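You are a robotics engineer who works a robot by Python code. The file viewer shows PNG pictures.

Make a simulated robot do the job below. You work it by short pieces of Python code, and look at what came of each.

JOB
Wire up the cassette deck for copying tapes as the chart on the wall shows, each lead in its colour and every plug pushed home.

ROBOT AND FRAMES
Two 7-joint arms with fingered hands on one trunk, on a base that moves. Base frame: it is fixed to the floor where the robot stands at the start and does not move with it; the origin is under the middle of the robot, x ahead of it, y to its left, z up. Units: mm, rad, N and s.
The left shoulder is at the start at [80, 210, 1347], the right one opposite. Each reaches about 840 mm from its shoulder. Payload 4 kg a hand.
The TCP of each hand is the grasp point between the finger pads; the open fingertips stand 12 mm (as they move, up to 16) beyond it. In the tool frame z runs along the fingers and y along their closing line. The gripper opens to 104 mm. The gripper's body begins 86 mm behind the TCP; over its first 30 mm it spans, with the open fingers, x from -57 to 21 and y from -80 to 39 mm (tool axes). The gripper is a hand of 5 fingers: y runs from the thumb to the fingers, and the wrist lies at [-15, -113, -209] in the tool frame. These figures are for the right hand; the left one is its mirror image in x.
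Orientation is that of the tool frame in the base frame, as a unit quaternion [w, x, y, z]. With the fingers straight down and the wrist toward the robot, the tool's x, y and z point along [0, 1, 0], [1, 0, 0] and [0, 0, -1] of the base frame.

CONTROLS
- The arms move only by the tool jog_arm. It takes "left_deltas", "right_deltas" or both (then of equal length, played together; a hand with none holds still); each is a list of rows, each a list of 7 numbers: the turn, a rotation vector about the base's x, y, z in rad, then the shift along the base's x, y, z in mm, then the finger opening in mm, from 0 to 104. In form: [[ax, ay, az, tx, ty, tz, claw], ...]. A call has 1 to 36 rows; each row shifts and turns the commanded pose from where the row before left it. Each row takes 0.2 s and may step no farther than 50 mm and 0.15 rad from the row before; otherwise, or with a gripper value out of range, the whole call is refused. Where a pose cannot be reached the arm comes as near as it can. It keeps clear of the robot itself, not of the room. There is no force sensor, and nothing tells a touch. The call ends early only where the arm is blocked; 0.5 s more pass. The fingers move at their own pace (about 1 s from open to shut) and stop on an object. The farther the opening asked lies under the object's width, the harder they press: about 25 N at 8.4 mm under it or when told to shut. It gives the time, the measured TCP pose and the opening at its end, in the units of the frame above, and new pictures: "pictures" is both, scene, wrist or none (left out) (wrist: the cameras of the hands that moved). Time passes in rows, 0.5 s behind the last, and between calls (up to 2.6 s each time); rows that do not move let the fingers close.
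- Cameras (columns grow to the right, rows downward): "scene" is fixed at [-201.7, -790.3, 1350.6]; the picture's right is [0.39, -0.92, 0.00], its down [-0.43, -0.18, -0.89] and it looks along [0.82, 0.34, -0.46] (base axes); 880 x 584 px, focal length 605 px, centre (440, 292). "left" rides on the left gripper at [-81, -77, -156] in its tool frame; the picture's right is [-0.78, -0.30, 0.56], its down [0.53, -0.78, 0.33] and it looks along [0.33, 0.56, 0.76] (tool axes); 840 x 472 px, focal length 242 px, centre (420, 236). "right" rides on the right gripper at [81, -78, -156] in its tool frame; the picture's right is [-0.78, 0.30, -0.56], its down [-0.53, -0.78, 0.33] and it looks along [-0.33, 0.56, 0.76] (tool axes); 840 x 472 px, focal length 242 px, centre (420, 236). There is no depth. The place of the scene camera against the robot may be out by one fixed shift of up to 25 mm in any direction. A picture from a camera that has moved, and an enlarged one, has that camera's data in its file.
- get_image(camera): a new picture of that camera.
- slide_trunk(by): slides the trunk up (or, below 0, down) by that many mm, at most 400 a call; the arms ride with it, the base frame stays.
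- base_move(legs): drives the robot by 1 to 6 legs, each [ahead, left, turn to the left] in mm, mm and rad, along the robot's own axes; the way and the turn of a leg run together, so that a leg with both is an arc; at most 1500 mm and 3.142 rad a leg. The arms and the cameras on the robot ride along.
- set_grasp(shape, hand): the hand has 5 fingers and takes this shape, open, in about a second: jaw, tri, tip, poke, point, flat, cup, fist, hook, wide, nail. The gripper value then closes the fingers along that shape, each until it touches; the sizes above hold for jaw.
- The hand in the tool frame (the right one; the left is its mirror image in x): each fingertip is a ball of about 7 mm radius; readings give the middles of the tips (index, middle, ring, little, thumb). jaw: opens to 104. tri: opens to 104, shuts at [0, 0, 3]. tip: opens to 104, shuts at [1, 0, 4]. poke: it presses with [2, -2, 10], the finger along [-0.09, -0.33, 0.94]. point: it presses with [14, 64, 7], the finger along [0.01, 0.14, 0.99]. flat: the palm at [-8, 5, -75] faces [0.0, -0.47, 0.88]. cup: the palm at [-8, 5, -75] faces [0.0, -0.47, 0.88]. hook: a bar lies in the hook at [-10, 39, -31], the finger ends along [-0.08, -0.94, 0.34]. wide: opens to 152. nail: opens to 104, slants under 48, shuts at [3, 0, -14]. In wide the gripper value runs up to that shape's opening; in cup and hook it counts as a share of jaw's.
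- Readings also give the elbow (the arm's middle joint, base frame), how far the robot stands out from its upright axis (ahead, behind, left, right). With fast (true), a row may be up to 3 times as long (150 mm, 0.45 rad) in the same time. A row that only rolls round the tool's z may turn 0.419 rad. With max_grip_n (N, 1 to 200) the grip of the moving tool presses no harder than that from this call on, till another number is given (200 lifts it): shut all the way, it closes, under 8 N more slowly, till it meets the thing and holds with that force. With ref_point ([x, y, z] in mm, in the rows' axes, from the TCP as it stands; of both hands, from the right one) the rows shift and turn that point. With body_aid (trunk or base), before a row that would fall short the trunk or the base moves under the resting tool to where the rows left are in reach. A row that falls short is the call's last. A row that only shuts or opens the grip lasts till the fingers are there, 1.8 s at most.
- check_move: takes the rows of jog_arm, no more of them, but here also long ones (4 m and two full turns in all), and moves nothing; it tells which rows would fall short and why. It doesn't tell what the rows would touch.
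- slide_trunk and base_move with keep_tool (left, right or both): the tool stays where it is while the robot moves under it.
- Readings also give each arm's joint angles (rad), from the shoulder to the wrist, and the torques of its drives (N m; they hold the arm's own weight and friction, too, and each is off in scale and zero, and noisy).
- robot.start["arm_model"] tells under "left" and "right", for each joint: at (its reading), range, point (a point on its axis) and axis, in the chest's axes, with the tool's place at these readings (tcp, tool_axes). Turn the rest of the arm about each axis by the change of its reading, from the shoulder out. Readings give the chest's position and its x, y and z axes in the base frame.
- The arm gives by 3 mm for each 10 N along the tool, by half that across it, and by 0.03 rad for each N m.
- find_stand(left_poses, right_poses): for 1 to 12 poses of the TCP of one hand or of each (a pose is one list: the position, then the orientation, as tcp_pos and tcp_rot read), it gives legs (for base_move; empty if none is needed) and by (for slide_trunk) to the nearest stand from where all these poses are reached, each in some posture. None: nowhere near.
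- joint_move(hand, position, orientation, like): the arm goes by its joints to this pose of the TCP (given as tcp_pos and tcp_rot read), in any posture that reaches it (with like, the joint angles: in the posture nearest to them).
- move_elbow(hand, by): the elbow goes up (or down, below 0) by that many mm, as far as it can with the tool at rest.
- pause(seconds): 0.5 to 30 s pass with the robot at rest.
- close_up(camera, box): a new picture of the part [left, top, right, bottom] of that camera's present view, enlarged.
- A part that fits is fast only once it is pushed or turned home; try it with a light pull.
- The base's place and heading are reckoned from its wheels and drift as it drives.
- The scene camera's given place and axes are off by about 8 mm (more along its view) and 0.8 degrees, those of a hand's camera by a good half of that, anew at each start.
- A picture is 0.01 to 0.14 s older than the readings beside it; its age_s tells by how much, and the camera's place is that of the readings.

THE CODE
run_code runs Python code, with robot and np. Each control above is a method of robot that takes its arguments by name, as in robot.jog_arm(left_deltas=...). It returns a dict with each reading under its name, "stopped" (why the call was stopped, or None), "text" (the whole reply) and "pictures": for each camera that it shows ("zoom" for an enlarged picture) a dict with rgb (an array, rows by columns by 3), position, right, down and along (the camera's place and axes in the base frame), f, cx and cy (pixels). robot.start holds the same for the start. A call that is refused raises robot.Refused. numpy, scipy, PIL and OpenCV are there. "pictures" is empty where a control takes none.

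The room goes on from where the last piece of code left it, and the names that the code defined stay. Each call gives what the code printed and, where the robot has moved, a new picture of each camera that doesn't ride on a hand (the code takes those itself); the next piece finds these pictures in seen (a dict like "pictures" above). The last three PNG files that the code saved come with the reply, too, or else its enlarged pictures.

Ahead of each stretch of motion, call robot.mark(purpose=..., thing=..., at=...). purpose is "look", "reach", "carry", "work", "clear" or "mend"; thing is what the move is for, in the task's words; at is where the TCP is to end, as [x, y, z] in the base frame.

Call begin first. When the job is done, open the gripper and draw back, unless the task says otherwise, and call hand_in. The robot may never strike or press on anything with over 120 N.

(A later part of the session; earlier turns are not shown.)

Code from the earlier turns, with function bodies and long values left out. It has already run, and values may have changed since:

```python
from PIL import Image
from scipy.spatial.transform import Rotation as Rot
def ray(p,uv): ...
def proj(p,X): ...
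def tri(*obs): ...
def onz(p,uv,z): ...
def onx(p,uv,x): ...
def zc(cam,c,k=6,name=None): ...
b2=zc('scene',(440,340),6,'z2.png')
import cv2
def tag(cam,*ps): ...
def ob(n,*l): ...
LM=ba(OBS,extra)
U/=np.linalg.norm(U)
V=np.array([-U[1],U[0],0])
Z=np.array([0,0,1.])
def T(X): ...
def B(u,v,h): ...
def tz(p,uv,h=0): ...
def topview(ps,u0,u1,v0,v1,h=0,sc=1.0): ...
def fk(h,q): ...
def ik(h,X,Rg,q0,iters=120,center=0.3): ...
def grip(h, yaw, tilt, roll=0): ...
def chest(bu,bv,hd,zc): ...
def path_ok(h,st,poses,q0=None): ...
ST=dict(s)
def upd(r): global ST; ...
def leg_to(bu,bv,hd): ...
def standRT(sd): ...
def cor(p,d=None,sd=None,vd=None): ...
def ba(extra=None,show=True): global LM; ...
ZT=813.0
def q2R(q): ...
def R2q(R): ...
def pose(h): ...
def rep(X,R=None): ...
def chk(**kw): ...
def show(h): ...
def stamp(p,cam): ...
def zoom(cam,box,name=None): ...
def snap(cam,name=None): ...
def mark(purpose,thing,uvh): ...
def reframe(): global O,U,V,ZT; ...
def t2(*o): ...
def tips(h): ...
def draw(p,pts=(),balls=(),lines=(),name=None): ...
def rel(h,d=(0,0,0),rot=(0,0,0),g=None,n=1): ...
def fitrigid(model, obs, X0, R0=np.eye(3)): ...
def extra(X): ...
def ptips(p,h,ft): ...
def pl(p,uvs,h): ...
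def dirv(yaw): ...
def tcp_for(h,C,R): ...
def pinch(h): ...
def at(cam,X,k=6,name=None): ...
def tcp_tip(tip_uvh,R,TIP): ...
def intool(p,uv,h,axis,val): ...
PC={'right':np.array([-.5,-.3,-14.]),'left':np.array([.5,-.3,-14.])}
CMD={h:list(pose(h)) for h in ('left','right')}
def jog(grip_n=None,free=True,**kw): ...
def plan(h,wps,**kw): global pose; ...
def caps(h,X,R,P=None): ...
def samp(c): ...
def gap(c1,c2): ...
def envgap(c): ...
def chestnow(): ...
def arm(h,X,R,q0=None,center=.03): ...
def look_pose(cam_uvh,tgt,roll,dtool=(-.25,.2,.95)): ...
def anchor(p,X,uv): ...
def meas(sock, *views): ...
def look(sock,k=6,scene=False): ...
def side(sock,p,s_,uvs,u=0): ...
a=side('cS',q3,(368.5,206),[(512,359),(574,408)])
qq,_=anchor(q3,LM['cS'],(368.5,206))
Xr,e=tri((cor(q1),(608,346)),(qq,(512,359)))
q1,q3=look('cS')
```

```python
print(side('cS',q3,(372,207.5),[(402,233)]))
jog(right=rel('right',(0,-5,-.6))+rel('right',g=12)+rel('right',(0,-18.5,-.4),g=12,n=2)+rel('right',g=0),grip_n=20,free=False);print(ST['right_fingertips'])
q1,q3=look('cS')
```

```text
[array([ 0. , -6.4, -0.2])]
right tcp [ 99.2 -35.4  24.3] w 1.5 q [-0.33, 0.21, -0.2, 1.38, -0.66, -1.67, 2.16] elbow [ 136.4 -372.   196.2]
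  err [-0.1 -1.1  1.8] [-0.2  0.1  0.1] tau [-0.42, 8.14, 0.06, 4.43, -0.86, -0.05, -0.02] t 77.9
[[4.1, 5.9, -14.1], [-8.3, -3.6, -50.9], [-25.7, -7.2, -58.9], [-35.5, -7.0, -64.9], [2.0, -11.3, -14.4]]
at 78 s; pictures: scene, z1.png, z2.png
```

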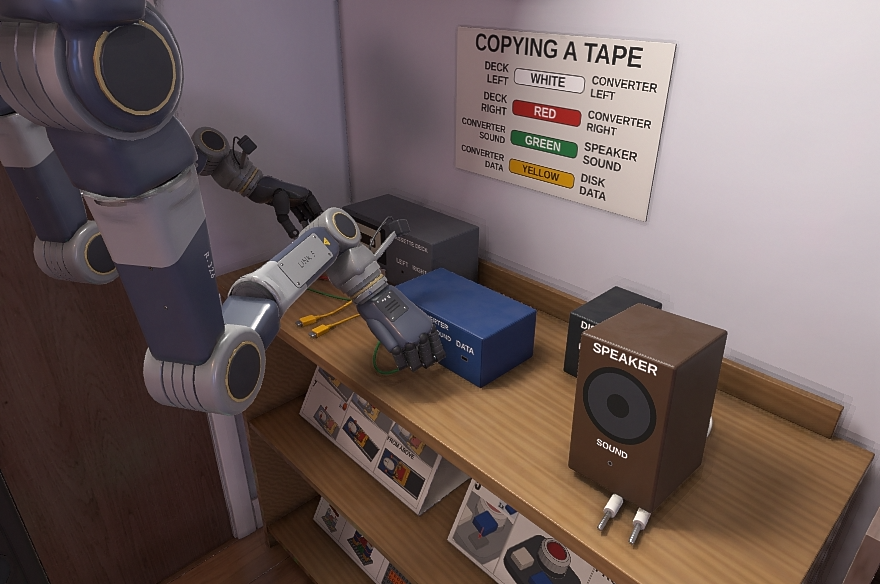

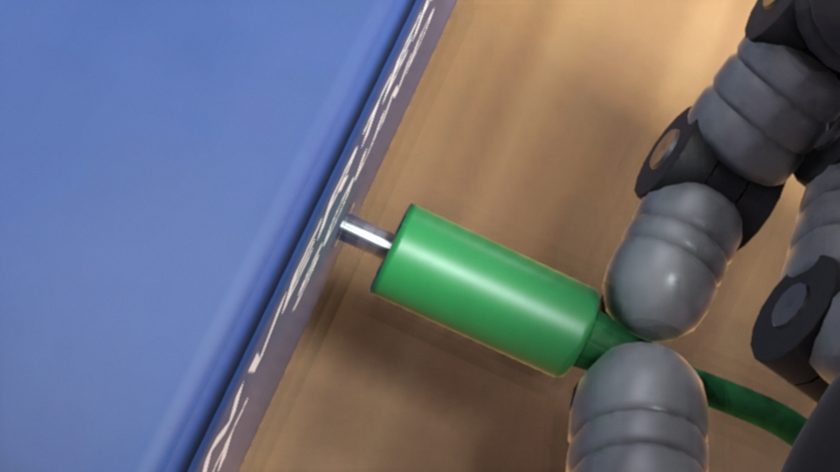

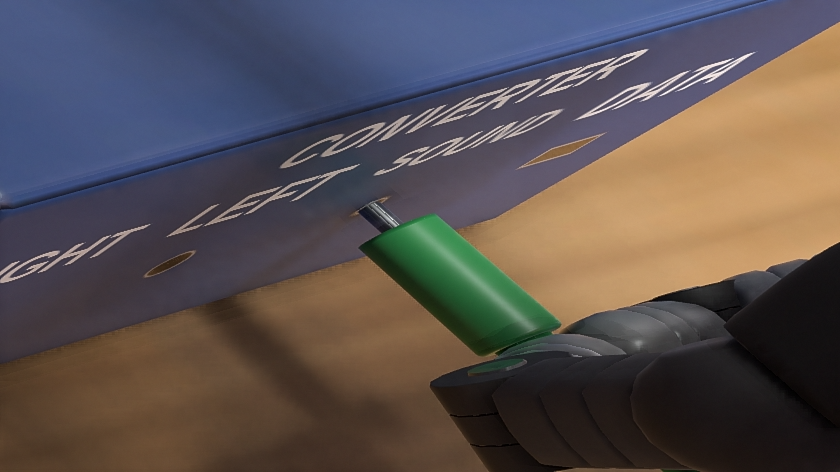

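```python
jog(right=rel('right',(0,17,.5),n=5),free=False);print(ST['right_fingertips'])
q1,q3=look('cS')
```

```text
right tcp [101.4 -21.6  23.6] w 0.3 q [-0.32, 0.26, -0.2, 1.32, -0.65, -1.66, 2.15] elbow [ 132.4 -358.8  196.2]
  err [ 2.  -4.2  0.6] [-0.3  0.1 -0. ] tau [-0.41, 11.78, -0.17, 5.63, -1.39, 1.97, 0.2] t 79.4
[[4.2, 5.6, -12.8], [-7.8, -3.1, -57.5], [-25.0, -4.5, -65.2], [-37.1, -5.2, -69.0], [1.2, -10.4, -16.7]]
at 79 s; pictures: scene, z1.png, z2.png
```

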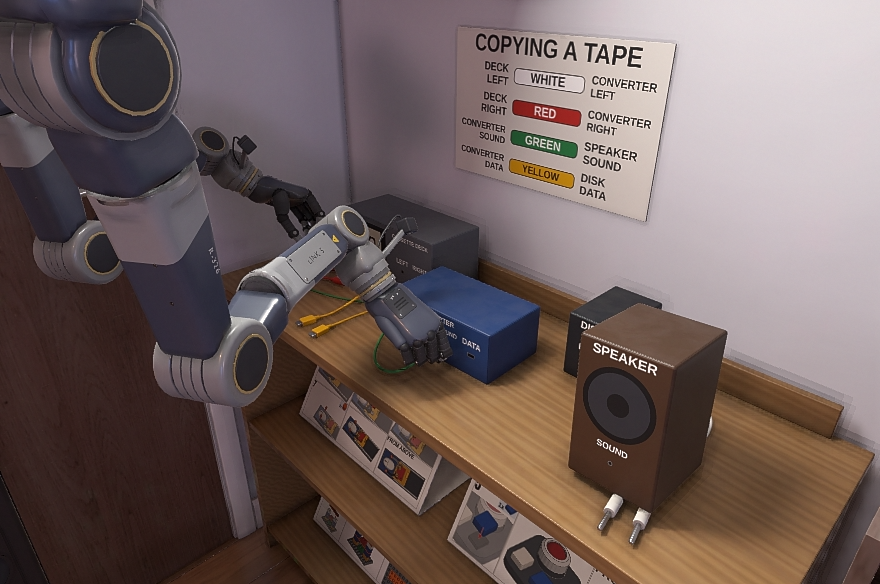

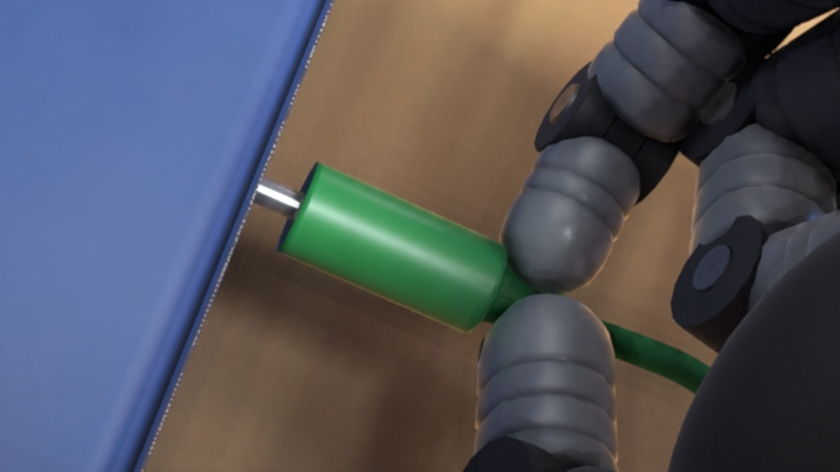

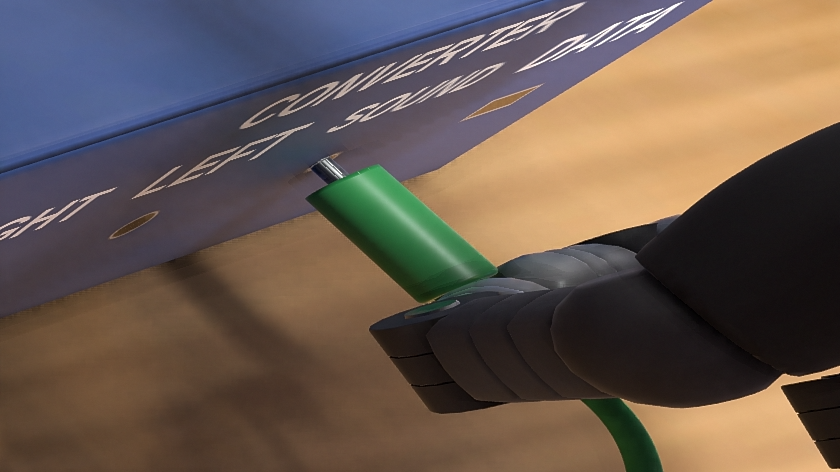

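```python
y0=snap('left','z1.png')
y1=at('left',B(-140,-75,5),4,'z2.png');y2=at('scene',B(-140,-60,5),6,'z3.png')
```

```text
at 79 s; pictures: z1.png, z2.png, z3.png
```

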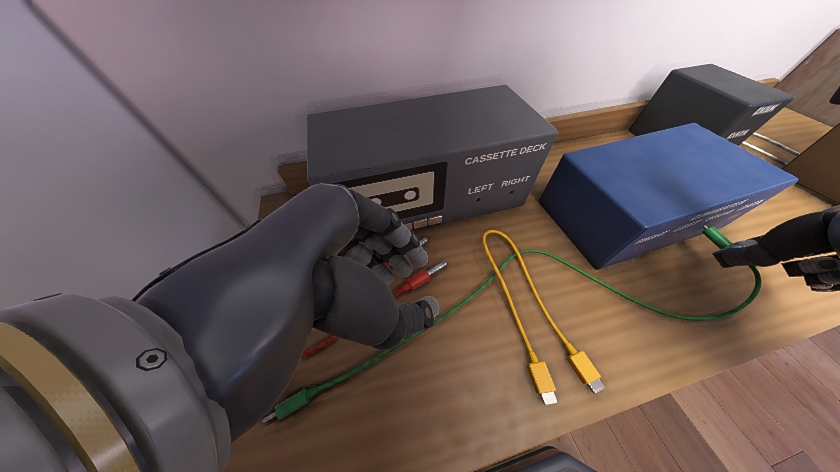

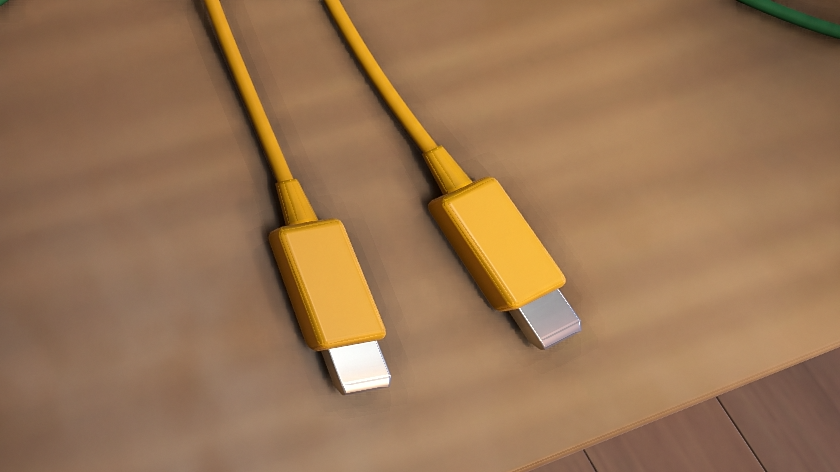

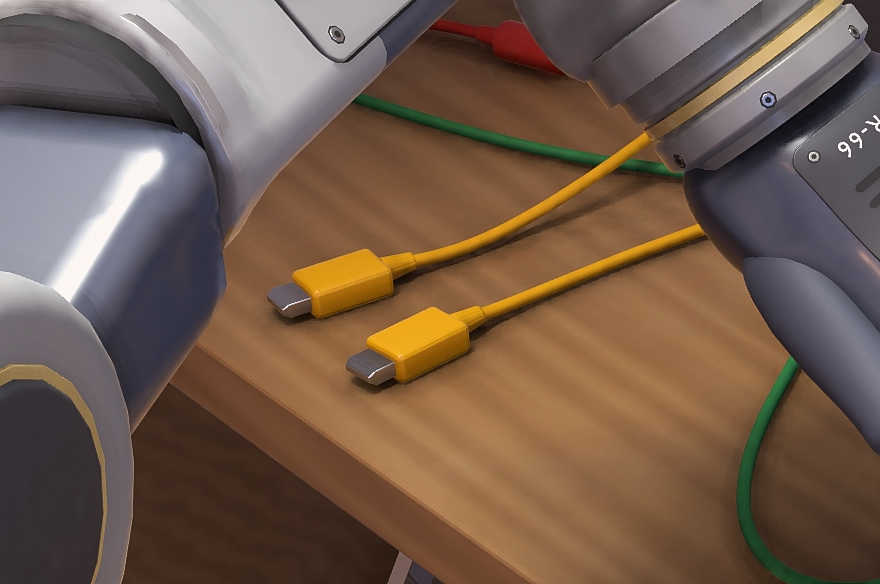

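```python
def usb(p,uvs,h=9.5):
    P=[tz(p,uv,h) for uv in uvs];fr=(P[2]+P[3])/2;re=(P[0]+P[1])/2;d=fr-re
    yaw=float(np.degrees(np.arctan2(-d[0],d[1]))%360);print('front',fr,'rear',re,'w',np.linalg.norm(P[0]-P[1]).round(1),'yaw',round(yaw,1));return fr,yaw
frB,yawB=usb(y1,[(443,201),(494,178),(566,281),(513,311)])
frA,yawA=usb(y1,[(282,228),(341,220),(386,336),(318,349)])
usb(y2,[(435,306),(469,326),(401,363),(367,339)])
C=frB-16.5*dirv(yawB);C[2]=2;Rn=grip('right',yawB,18)
t=T(CMD['right'][0])
rows0=rel('right',(0,-4,0))+rel('right',g=24)
rows=plan('right',[(t+[0,-6,25],None,24,.6),((60,-60,100),grip('right',25,18),26),((-70,-80,90),grip('right',120,18),28),(tcp_for('right',C+[0,0,50],Rn),Rn,29),(tcp_for('right',C+[0,0,22],Rn),Rn,29,.6)])
print(len(rows));chk(right=rows)
```

```text
front [-122.9  -93.6    9.5] rear [-124.4  -69.3    9.5] w 15.6 yaw 183.6
front [-170.7  -89.9    9.5] rear [-166.4  -65.6    9.5] w 15.1 yaw 169.9
front [-116.5  -94.8    9.5] rear [-119.5  -69.4    9.5] w 16.3 yaw 186.7
27
every row is in reach
right fingertips at the last pose, as now bent (base frame): [[546.0, -244.0, 830.0], [566.0, -261.0, 868.0], [583.0, -269.0, 870.0], [595.0, -273.0, 870.0], [544.0, -261.0, 832.0]]
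at 79 s; pictures: scene
```

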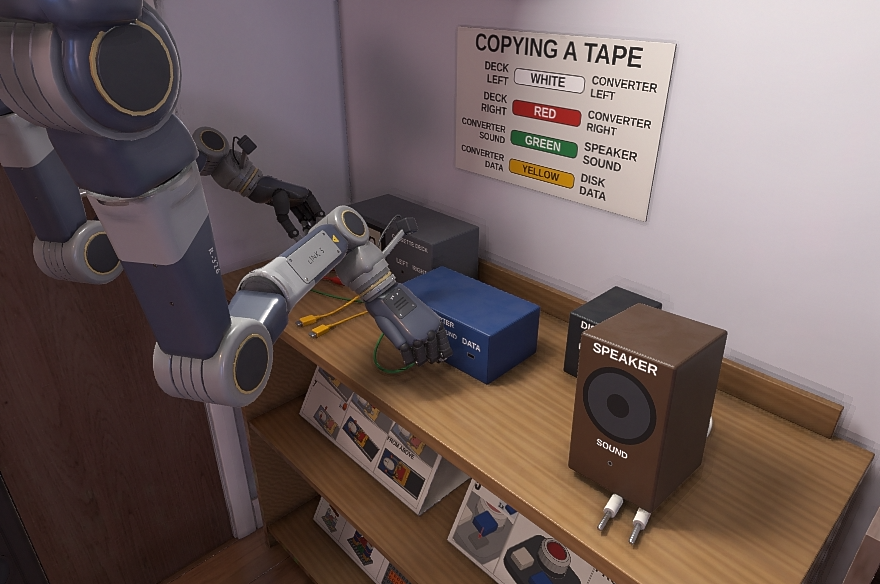

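```python
C=np.array([-121,-77.5,2.]);yawB=185;Rn=grip('right',yawB,18)
mark('clear','green lead',t+[0,-6,25])
jog(right=rows0,free=False)
rows=plan('right',[(t+[0,-10,25],None,24,.6),((60,-60,100),grip('right',25,18),24),((-70,-80,90),grip('right',120,18),24),(tcp_for('right',C+[0,0,50],Rn),Rn,21),(tcp_for('right',C+[0,0,22],Rn),Rn,21,.6)])
mark('reach','yellow lead',tcp_for('right',C,Rn))
jog(right=rows);print(pinch('right'),ST['right_fingertips'])
q1=at('right',B(*C),4,'z1.png');q3=at('left',B(*C),5,'z2.png');q2=zc('scene',(440,340),6,'z3.png')
```

```text
right tcp [100.9 -21.4  23.8] w 24.4 q [-0.32, 0.25, -0.2, 1.33, -0.65, -1.65, 2.15] elbow [ 135.2 -363.7  197.6]
  err [ 1.5 -0.1  0.8] [-0.1  0.1  0. ] tau [-0.35, 8.1, 0.14, 4.43, -0.96, -0.16, 0.0] t 81.1
right tcp [-119.2  -81.6   11.9] w 22.4 q [-0.23, 0.6, -0.28, 0.83, 0.87, -1.47, -1.2] elbow [ 115.  -265.   235.5]
  err [1.7 0.7 1. ] [ 0.1 -0.2  0.1] tau [-0.48, 12.11, 1.36, 4.55, 0.81, -0.09, 0.02] t 87.0
[-119.4  -76.8   25. ] [[2.3, 18.1, -13.6], [-9.0, -3.9, -47.3], [-25.3, -6.8, -56.0], [-35.8, -7.2, -61.5], [1.3, -19.2, -14.8]]
at 87 s; pictures: scene, z1.png, z2.png, z3.png
```

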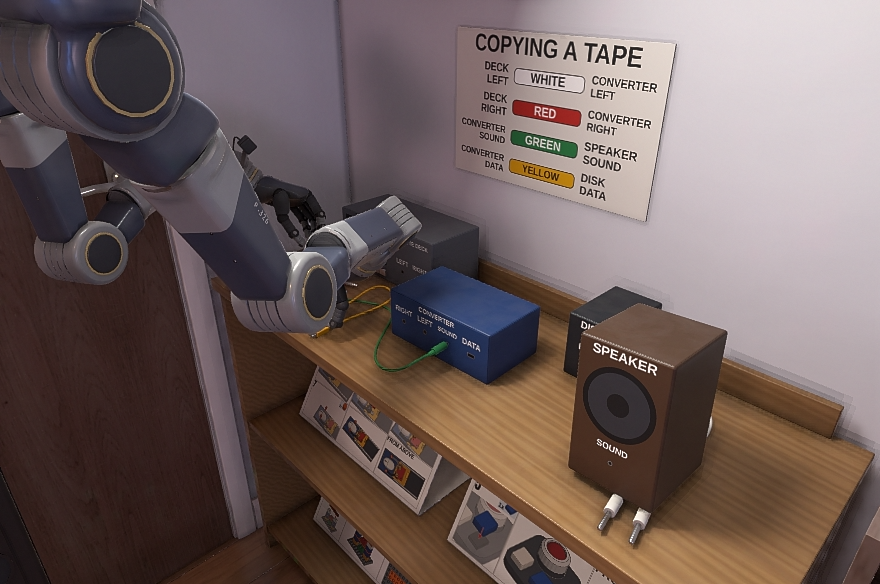

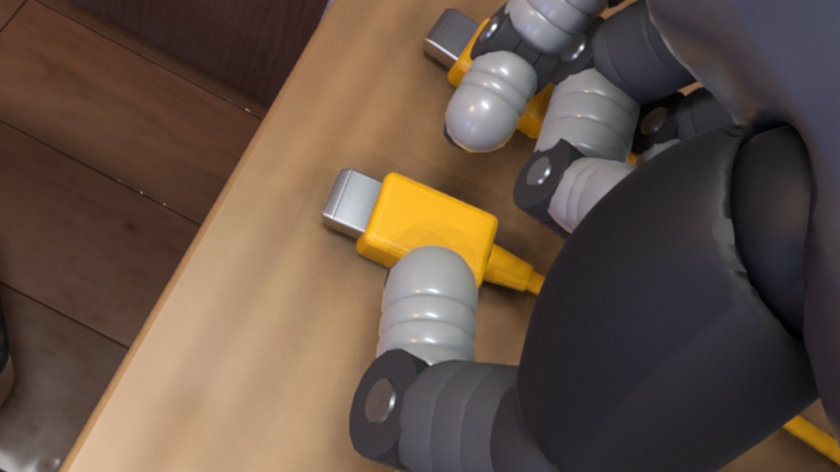

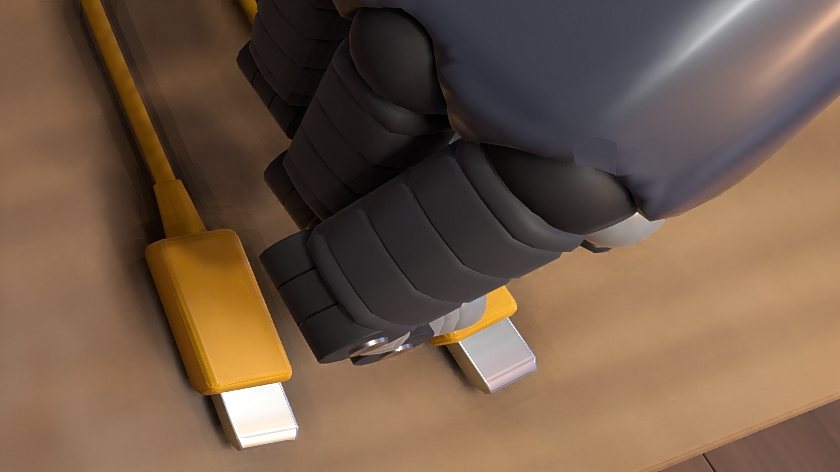

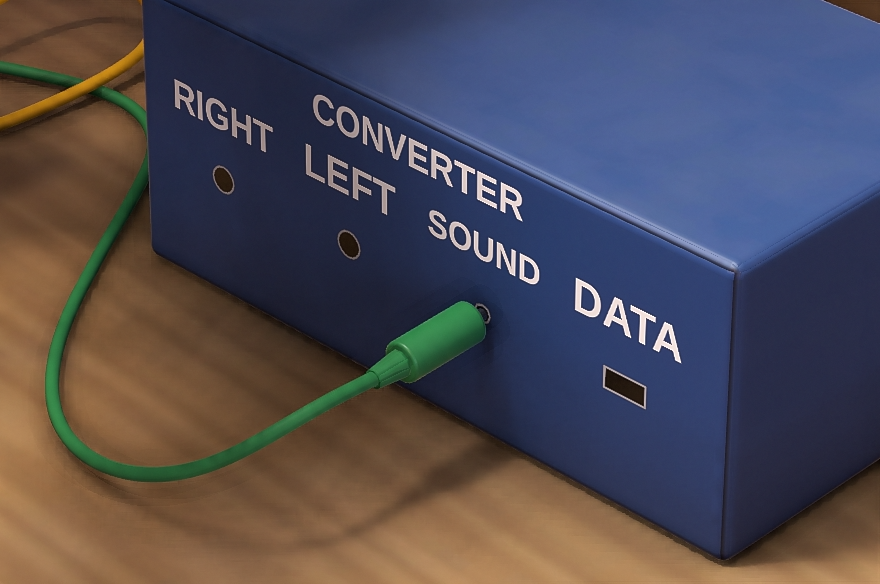

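```python
def newconv(p,d):
    for k,uv in d.items(): LM[k]=onz(cor(p),uv,ZT+40);print(k,T(LM[k]))
    a=T(LM['cD'])-T(LM['cR']);y=float(np.degrees(np.arctan2(a[1],a[0])));print('conv yaw',y);return y
for k,uv in {'cR':(201.5,186),'cD':(586,403.5)}.items(): print('old',T(onz(cor(b2),uv,ZT+40)))
cyaw=newconv(q2,{'cR':(223.5,179.5),'cL':(349,244.5),'cD':(624.5,387)});LM['cS']=LM['cR']+(LM['cD']-LM['cR'])*2/3
for h in (7,10): usb(q1,[(497,217),(481,275),(366,233),(392,174)],h)
print(t2((q1,(347,169)),(q3,(494,388))),t2((q1,(325,213)),(q3,(535,366))))
print('A edge',tz(q3,(289,375),10),tz(q3,(235,232),10))
```

```text
old [-0.1  0.2 40. ]
old [149.1   0.1  40. ]
cR [ 1.2  6.9 40. ]
cL [51.   8.8 40. ]
cD [150.5  12.6  40. ]
conv yaw 2.1914036185325125
front [-121.   -88.6    7. ] rear [-124.1  -64.2    7. ] w 13.4 yaw 187.1
front [-119.6  -88.9   10. ] rear [-122.6  -64.9   10. ] w 13.2 yaw 187.1
(array([-125.8, -100.3,    5. ]), [2.7, 2.7]) (array([-115.3,  -99.9,    3.8]), [2.4, 2.4])
A edge [-164.   -90.5   10. ] [-160.2  -66.9   10. ]
at 87 s; pictures: none, as the robot has not moved
```

```python
def cpinch(h): return T(CMD[h][0]+CMD[h][1]@PC[h])
C=np.array([-120.8,-73,2.]);print(cpinch('right'))
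d=C-cpinch('right')
jog(right=rel('right',[d[0],d[1],d[2]*.35])+rel('right',[0,0,d[2]*.35])+rel('right',[0,0,d[2]*.2])+rel('right',[0,0,d[2]*.1]),free=False);print(pinch('right'),ST['right_fingertips'])
q1=at('right',B(*C),5,'z1.png');q3=at('left',B(*C),5,'z2.png')
```

```text
[-120.6  -77.3   24.3]
right tcp [-120.7  -77.7  -10.5] w 22.2 q [-0.25, 0.63, -0.28, 0.72, 0.88, -1.41, -1.26] elbow [ 113.4 -258.   241.1]
  err [-0.1  0.1  0.6] [ 0.1 -0.2  0.1] tau [-0.1, 12.5, 1.03, 4.56, 0.75, -0.31, 0.03] t 88.2
[-120.9  -72.9    2.6] [[2.3, 18.1, -13.6], [-9.0, -3.9, -47.3], [-25.3, -6.8, -56.0], [-35.8, -7.2, -61.5], [1.3, -19.2, -14.8]]
at 88 s; pictures: scene, z1.png, z2.png
```

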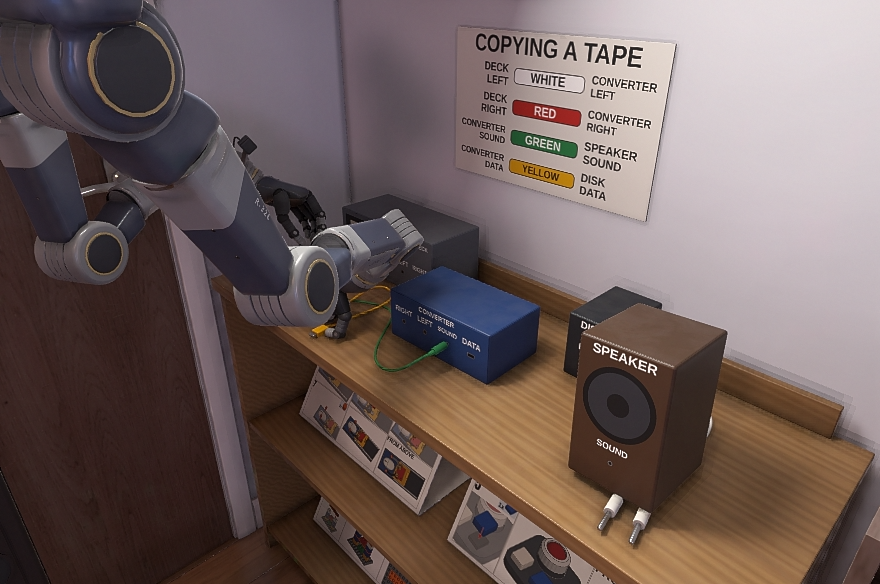

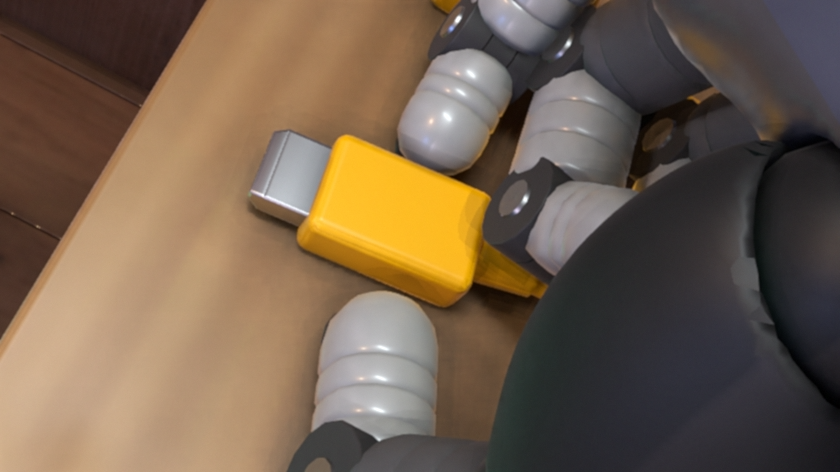

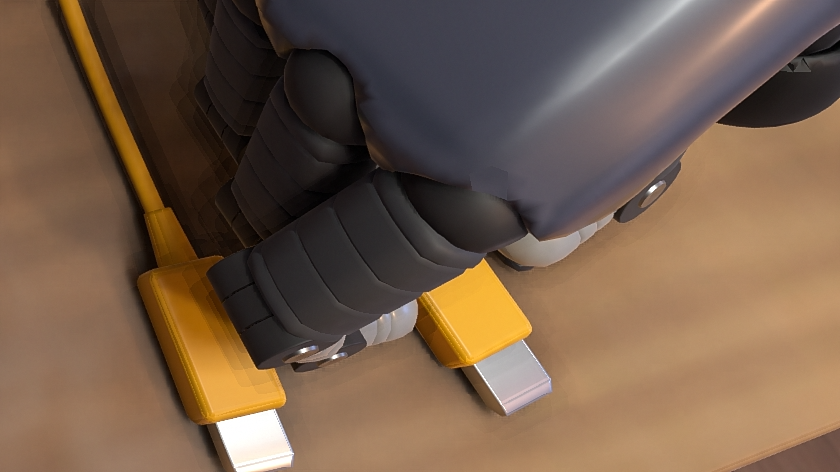

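```python
jog(right=rel('right',(-.5,0,-2.2))+rel('right',g=0),grip_n=6,free=False);print(pinch('right'),ST['right_fingertips'])
q1=at('right',B(*C),5,'z1.png')
if ST['right_gripper_width']>9:
    mark('carry','yellow lead',tcp_for('right',(-120,-75,28),Rn))
    jog(right=rel('right',(0,0,24),n=3));print(pinch('right'),ST['right_fingertips'])
    q1=at('right',B(*pinch('right')),5,'z2.png');q3=at('left',B(*pinch('right')),5,'z3.png')
```

```text
right tcp [-121.2  -77.5  -11.5] w 15.9 q [-0.25, 0.64, -0.28, 0.7, 0.88, -1.4, -1.27] elbow [ 112.2 -257.6  237. ]
  err [-0.   0.3  1.8] [ 0.2 -0.2 -0.1] tau [-0.34, 10.79, 0.92, 3.5, 0.35, 0.07, -0.09] t 89.1
[-121.3  -72.7    1.6] [[2.9, 13.9, -14.6], [-9.0, -3.9, -47.3], [-25.3, -6.8, -56.0], [-35.8, -7.2, -61.5], [3.5, -16.2, -15.2]]
right tcp [-121.9  -77.2   11.6] w 12.8 q [-0.24, 0.62, -0.28, 0.8, 0.87, -1.46, -1.21] elbow [ 111.9 -257.2  240. ]
  err [-0.7  0.6  0.9] [ 0.2 -0.3 -0. ] tau [-0.74, 12.72, 1.25, 4.42, 0.9, -0.23, 0.03] t 90.1
[-122.1  -72.5   24.7] [[2.8, 12.7, -13.2], [-9.2, -3.2, -53.6], [-25.5, -7.0, -62.5], [-36.4, -6.6, -67.7], [2.8, -15.1, -15.3]]
at 90 s; pictures: scene, z1.png, z2.png, z3.png
```

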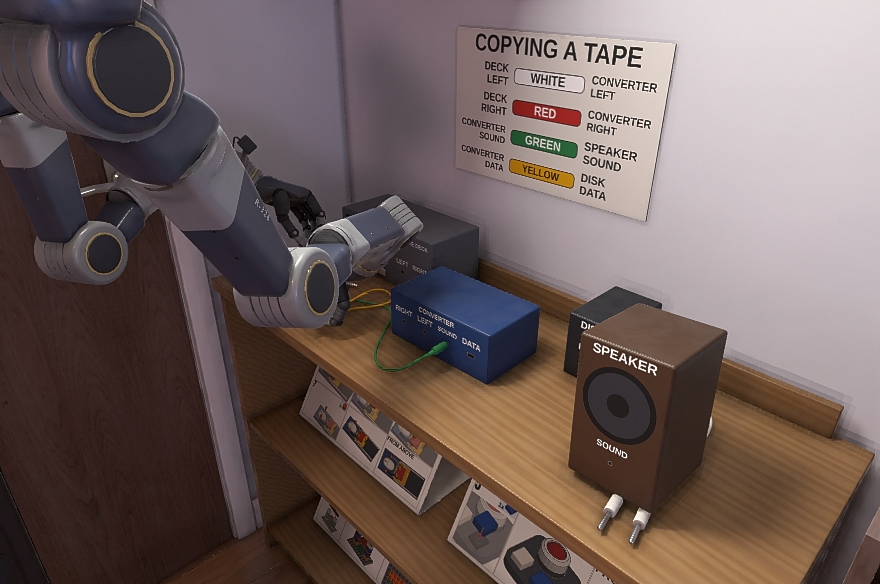

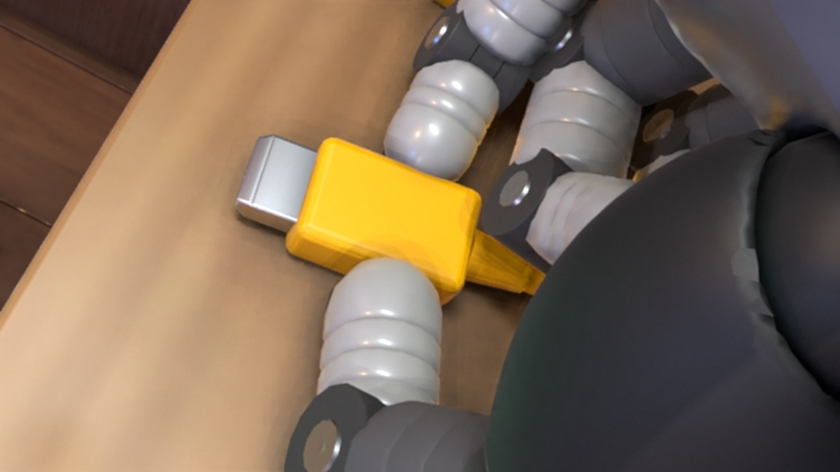

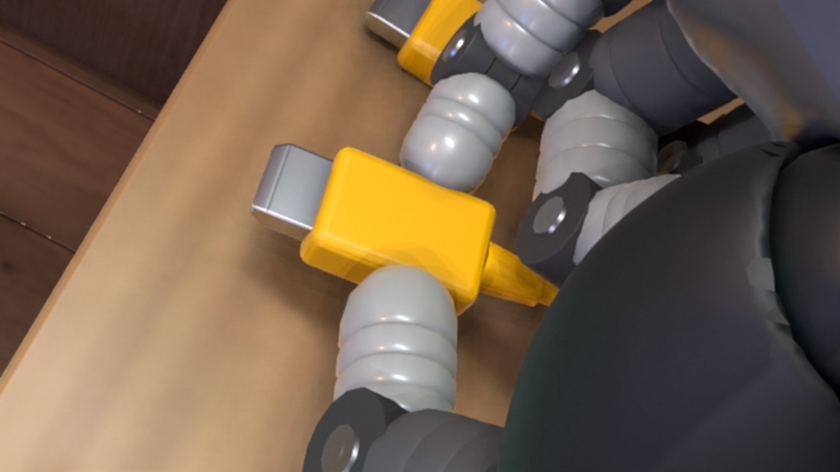

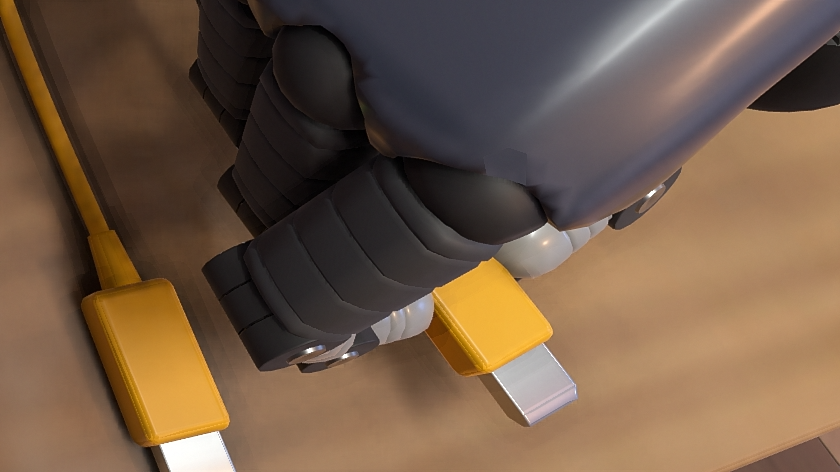

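```python
X,R=pose('right')
pts={'tipL':((275,148),(527,421)),'tipR':((253,204),(577,395)),'topFL':((346,151),(486,367)),'topFR':((314,236),(549,331)),'thumbIP':((341,450),(655,196))}
W_={}
for k,(a,b) in pts.items():
    W_[k],e=tri((cor(q1),a),(cor(q3),b));print(k,T(W_[k]),R.T@(W_[k]-X),e)
print(pinch('right'))
at('scene',B(*pinch('right')),6,'z1.png');
```

```text
tipL [-124.  -100.2   25.1] [25.8  4.  -6. ] [2.4, 2.4]
tipR [-113.6  -99.2   26.4] [26.1 -6.4 -7.2] [2.3, 2.3]
topFL [-127.2  -90.9   28.7] [ 17.8   6.4 -12.3] [2.6, 2.6]
topFR [-112.6  -89.5   28.6] [ 17.6  -8.3 -12.2] [2.4, 2.4]
thumbIP [-84.6 -76.   37.7] [  9.8 -37.5 -24.1] [2.5, 2.5]
[-122.1  -72.5   24.7]
at 90 s; pictures: z1.png
```

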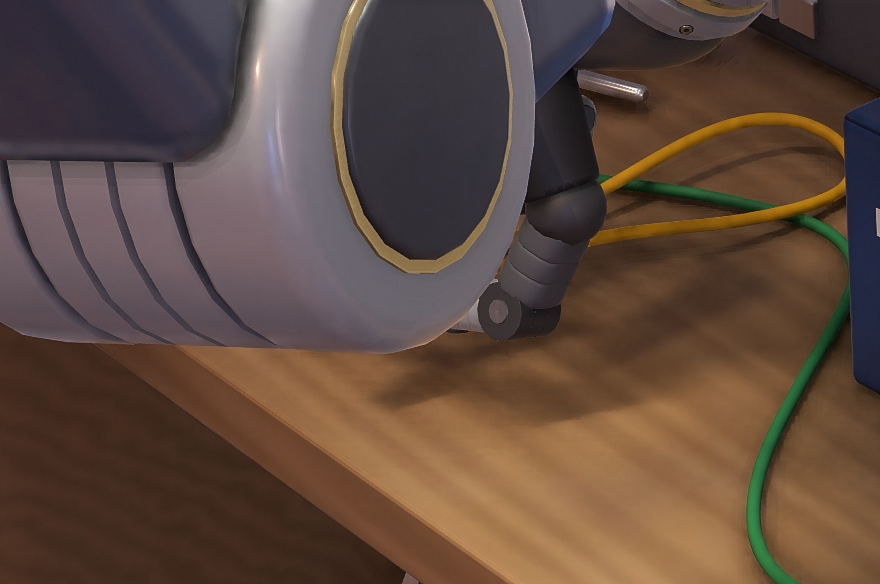

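```python
TIP=np.array([25.8,-1.,-4.8]);Ri=grip('right',cyaw,18)
S_=T(LM['cD']);n_=dirv(cyaw)
goal=tcp_tip(S_-14*n_+[1.5,0,-3.2],Ri,TIP);print(goal)
rows=plan('right',[((-100,-72,45),grip('right',165,18),None),((10,-65,80),grip('right',80,18),None),((135,-62,70),grip('right',15,18),None),(goal+[7,-12,12],Ri,None,.7),(goal,Ri,None,.35)])
print(len(rows));mark('carry','yellow lead',goal)
jog(right=rows,grip_n=8);print(ST['right_fingertips'])
q1,q3=look('cD');snap('left','z3.png');
```

```text
[154.4 -24.4  24.3]
27
right tcp [154.3 -24.9  27.3] w 12.6 q [-0.09, 0.16, -0.27, 1.45, -0.66, -1.55, 2.0] elbow [ 150.  -388.9  193.7]
  err [-0.2 -0.5  3. ] [-0.   0.1  0.2] tau [-0.47, 6.88, 0.14, 4.78, -0.9, -0.06, -0.02] t 95.7
[[2.8, 12.7, -13.2], [-9.0, -2.5, -55.4], [-25.1, -6.5, -62.2], [-36.2, -6.8, -69.0], [2.8, -15.1, -15.3]]
at 96 s; pictures: scene, z1.png, z2.png, z3.png
```

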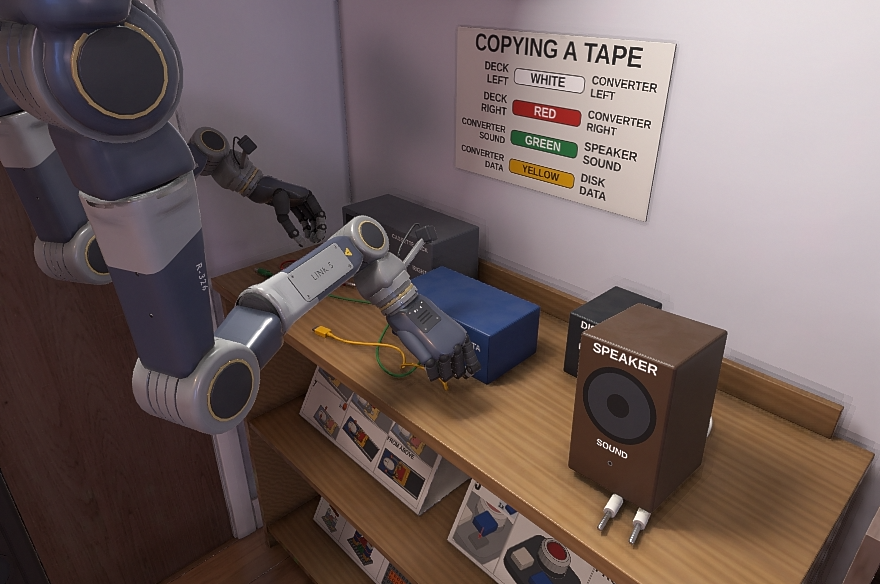

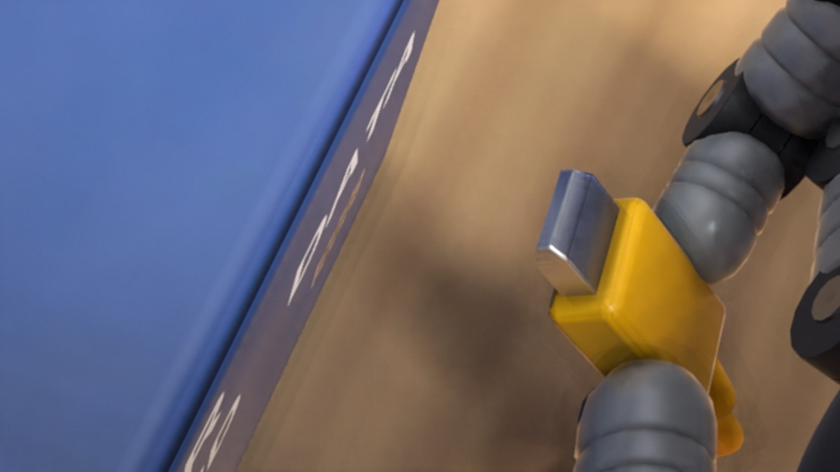

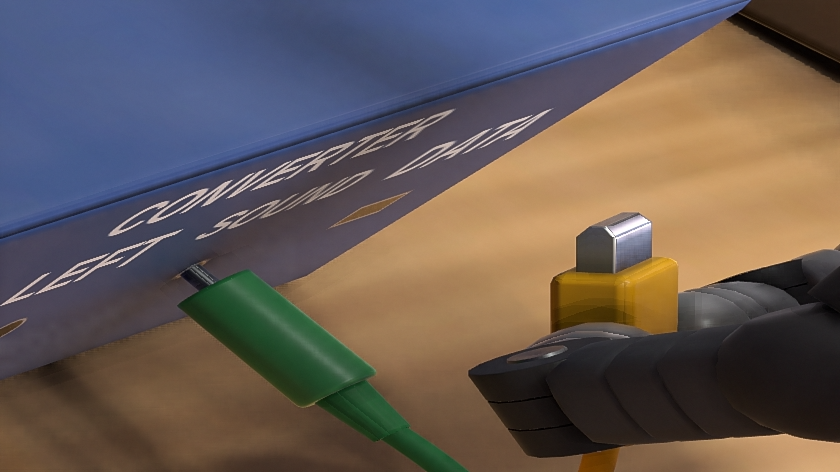

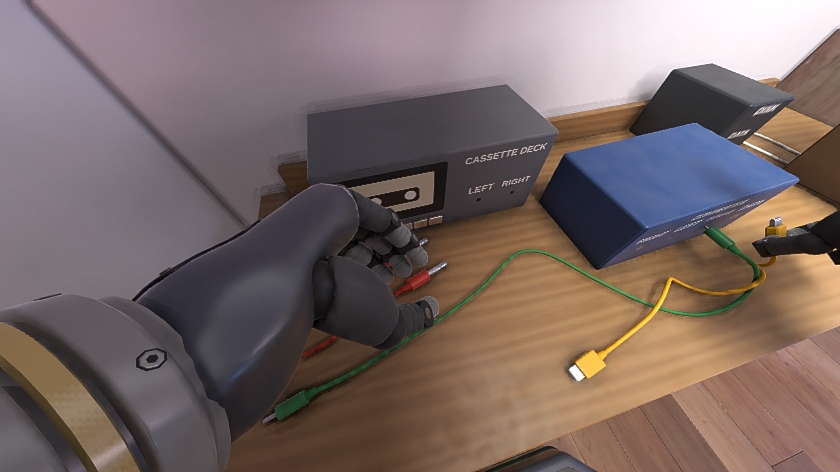

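```python
p0=cpinch('right');print(p0)
mark('mend','yellow lead',tcp_for('right',(178,-32,0),Ri))
rows=plan('right',[(tcp_for('right',(174,-31,24),Ri),None,None),(tcp_for('right',(178,-30,8),Ri),None,None,.6),(tcp_for('right',(178,-30,0.3),Ri),None,None,.3)],v=20)
jog(right=rows,free=False);print(pinch('right'),ST['right_fingertips'])
q1=at('right',B(*pinch('right')),5,'z1.png');q3=at('left',B(*pinch('right')),5,'z2.png')
```

```text
[154.3 -29.3  38.2]
right tcp [178.3 -25.  -11.6] w 13.6 q [-0.04, 0.12, -0.23, 1.35, -0.68, -1.4, 2.02] elbow [ 150.4 -399.2  192.4]
  err [0.2 0.2 1.2] [0.2 0.  0.1] tau [-0.63, 5.28, 0.05, 2.61, -0.13, -0.02, -0.05] t 97.4
[178.2 -29.9   1.5] [[3.1, 13.1, -13.7], [-9.0, -2.8, -56.4], [-24.9, -5.0, -64.0], [-36.1, -5.7, -68.9], [2.8, -15.3, -15.7]]
at 98 s; pictures: scene, z1.png, z2.png
```

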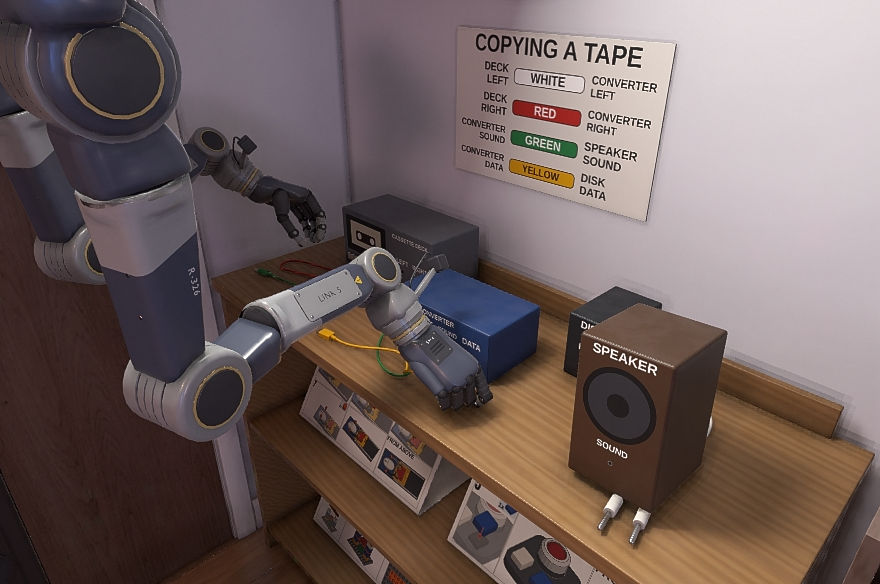

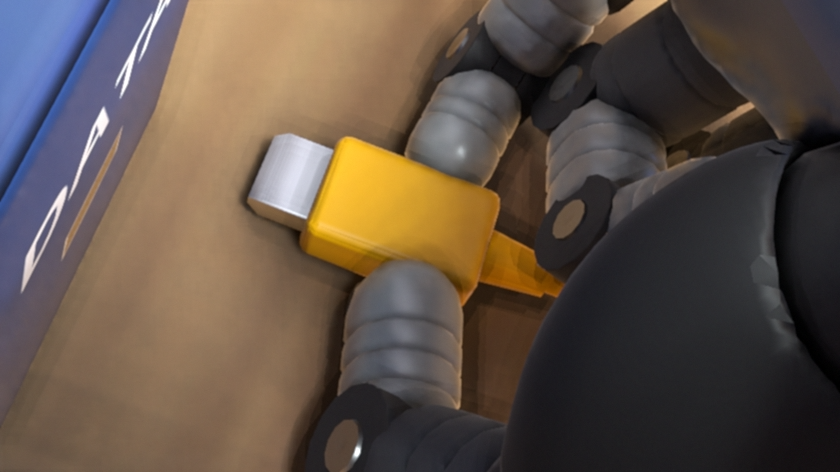

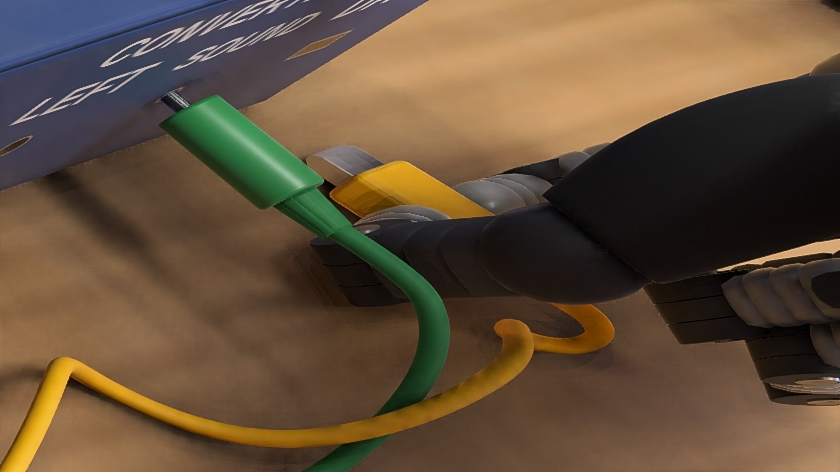

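```python
goal=tcp_tip(S_-12*n_+[1.0,0,-4.2],Ri,TIP)
mark('carry','yellow lead',goal)
rows=rel('right',g=0)+plan('right',[(goal+[18,-2,-8],None,None),(goal,None,None)],v=14)
jog(right=rows,grip_n=22);print(pinch('right'),ST['right_fingertips'])
q1,q3=look('cD')
```

```text
right tcp [155.3 -22.4  23.4] w 11.9 q [-0.1, 0.16, -0.26, 1.44, -0.66, -1.54, 2.0] elbow [ 149.9 -388.1  190.8]
  err [1.4 0.  0.1] [ 0. -0. -0.] tau [-0.51, 7.55, 0.07, 4.72, -0.87, -0.09, 0.0] t 99.7
[155.2 -27.2  36.5] [[3.1, 13.1, -13.7], [-9.5, -2.3, -58.8], [-25.9, -4.5, -65.9], [-37.4, -5.9, -69.9], [3.0, -14.5, -14.8]]
at 100 s; pictures: scene, z1.png, z2.png
```

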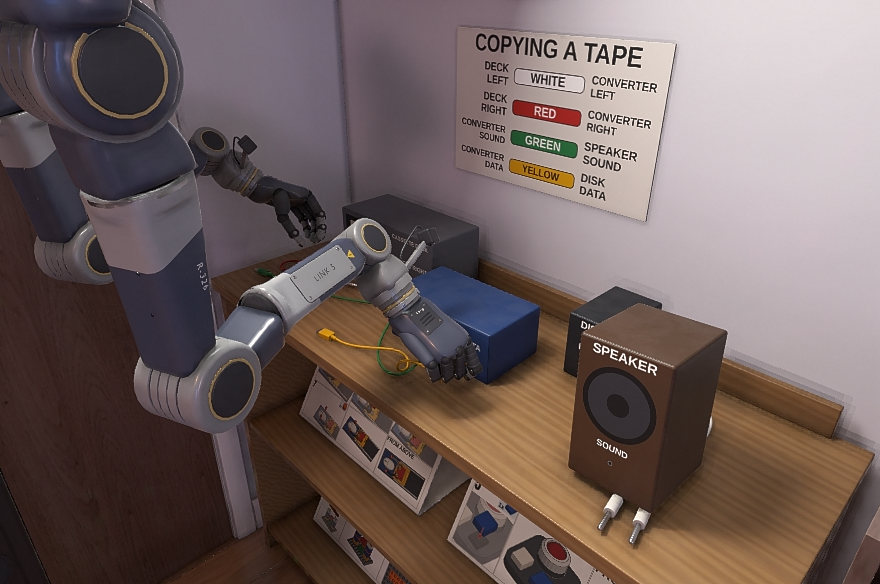

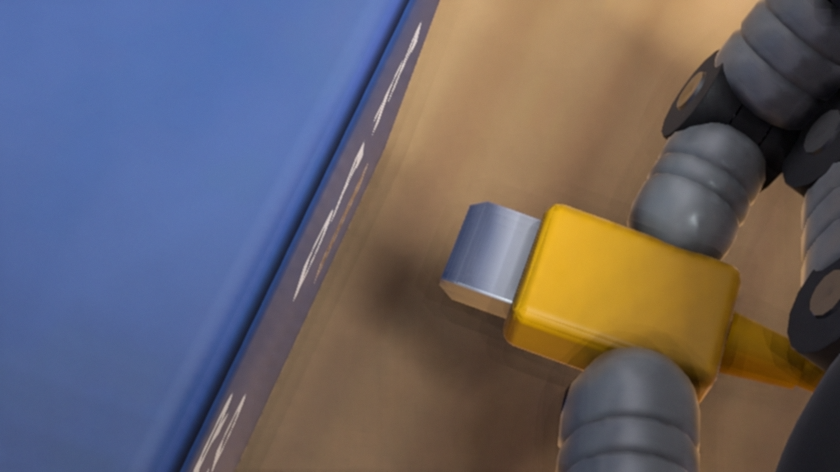

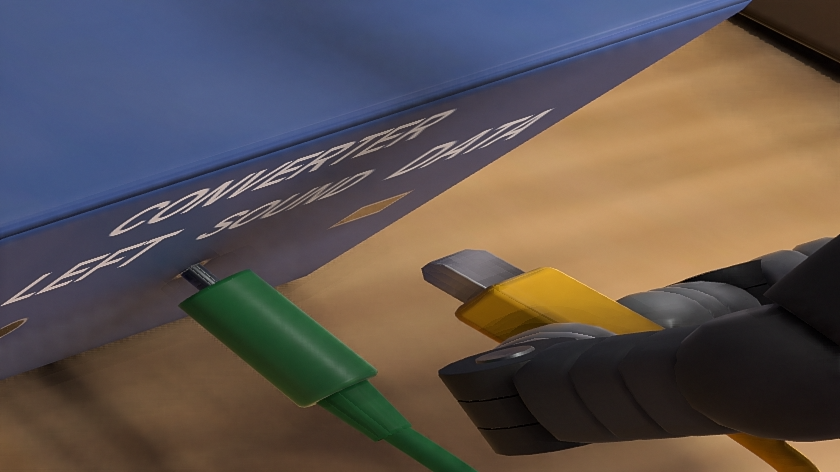

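```python
o=meas('cD',(q1,(341,223),[(470,205),(441,281),(487,203),(453,281),(541,221),(512,303),(560,206),(522,310)]),(q3,(371,209),[(464,250),(421,268),(484,250),(440,262),(525,271),(487,289),(548,267),(493,291)]))
def usbmodel():
    bw,bh,w,h=5.75,2.25,8.1,5.0;L=[]
    def rect(y,a,b): return [(-a,y,-b),(a,y,-b),(a,y,b),(-a,y,b)]
    rs=[rect(0,bw-.6,1.),rect(-2,bw,bh),rect(-10,bw,bh)],[rect(-10,w,h),rect(-36,w,h)]
    for g in rs:
        for r in g: L+=[(r[i],r[(i+1)%4]) for i in range(4)]
        for a,b in zip(g[:-1],g[1:]): L+=list(zip(a,b))
    return L
def showusb(sock,views,off,yaw,pitch,roll,names=('z1.png','z2.png')):
    M=np.array([U,V,Z]).T@Rot.from_euler('ZXY',[yaw,pitch,roll],degrees=True).as_matrix();X0=LM[sock]+np.array([U,V,Z]).T@np.array(off)
    for (p,s_),nm in zip(views,names):
        q=anchor(p,LM[sock],s_)[0] if s_ is not None else cor(p);im=p['rgb'].copy()
        for a,b in usbmodel():
            u=proj(q,X0+M@a)-.5;w=proj(q,X0+M@b)-.5;cv2.line(im,tuple(int(round(x*8)) for x in u),tuple(int(round(x*8)) for x in w),(255,0,80),1,cv2.LINE_AA,3)
        Image.fromarray(im).save(nm)
```

```text
pt 0 [ 10.7 -13.1  -1.9] [0.0, 0.0]
pt 1 [  0.3 -13.8  -3.6] [0.1, 0.1]
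pt 2 [ 10.9 -14.9   0. ] [0.1, 0.1]
pt 3 [ -0.7 -14.9  -0. ] [0.2, 0.2]
pt 4 [ 11.2 -21.7   1.1] [0.2, 0.2]
pt 5 [ -0.3 -22.6   0.6] [0.0, 0.0]
pt 6 [ 13.1 -22.8   3. ] [0.4, 0.4]
pt 7 [ -1.1 -23.8   1.5] [0.2, 0.2]
anchor shifts [2.8, 1.3]
len 16.2 yaw -47.8 pitch -12.1
at 100 s; pictures: none, as the robot has not moved
```

```python
showusb('cD',[(q1,(341,223)),(q3,(371,209))],(5.2,-12.9,-2.6),3,-5,0)
```

```text
at 100 s; pictures: z1.png, z2.png
```

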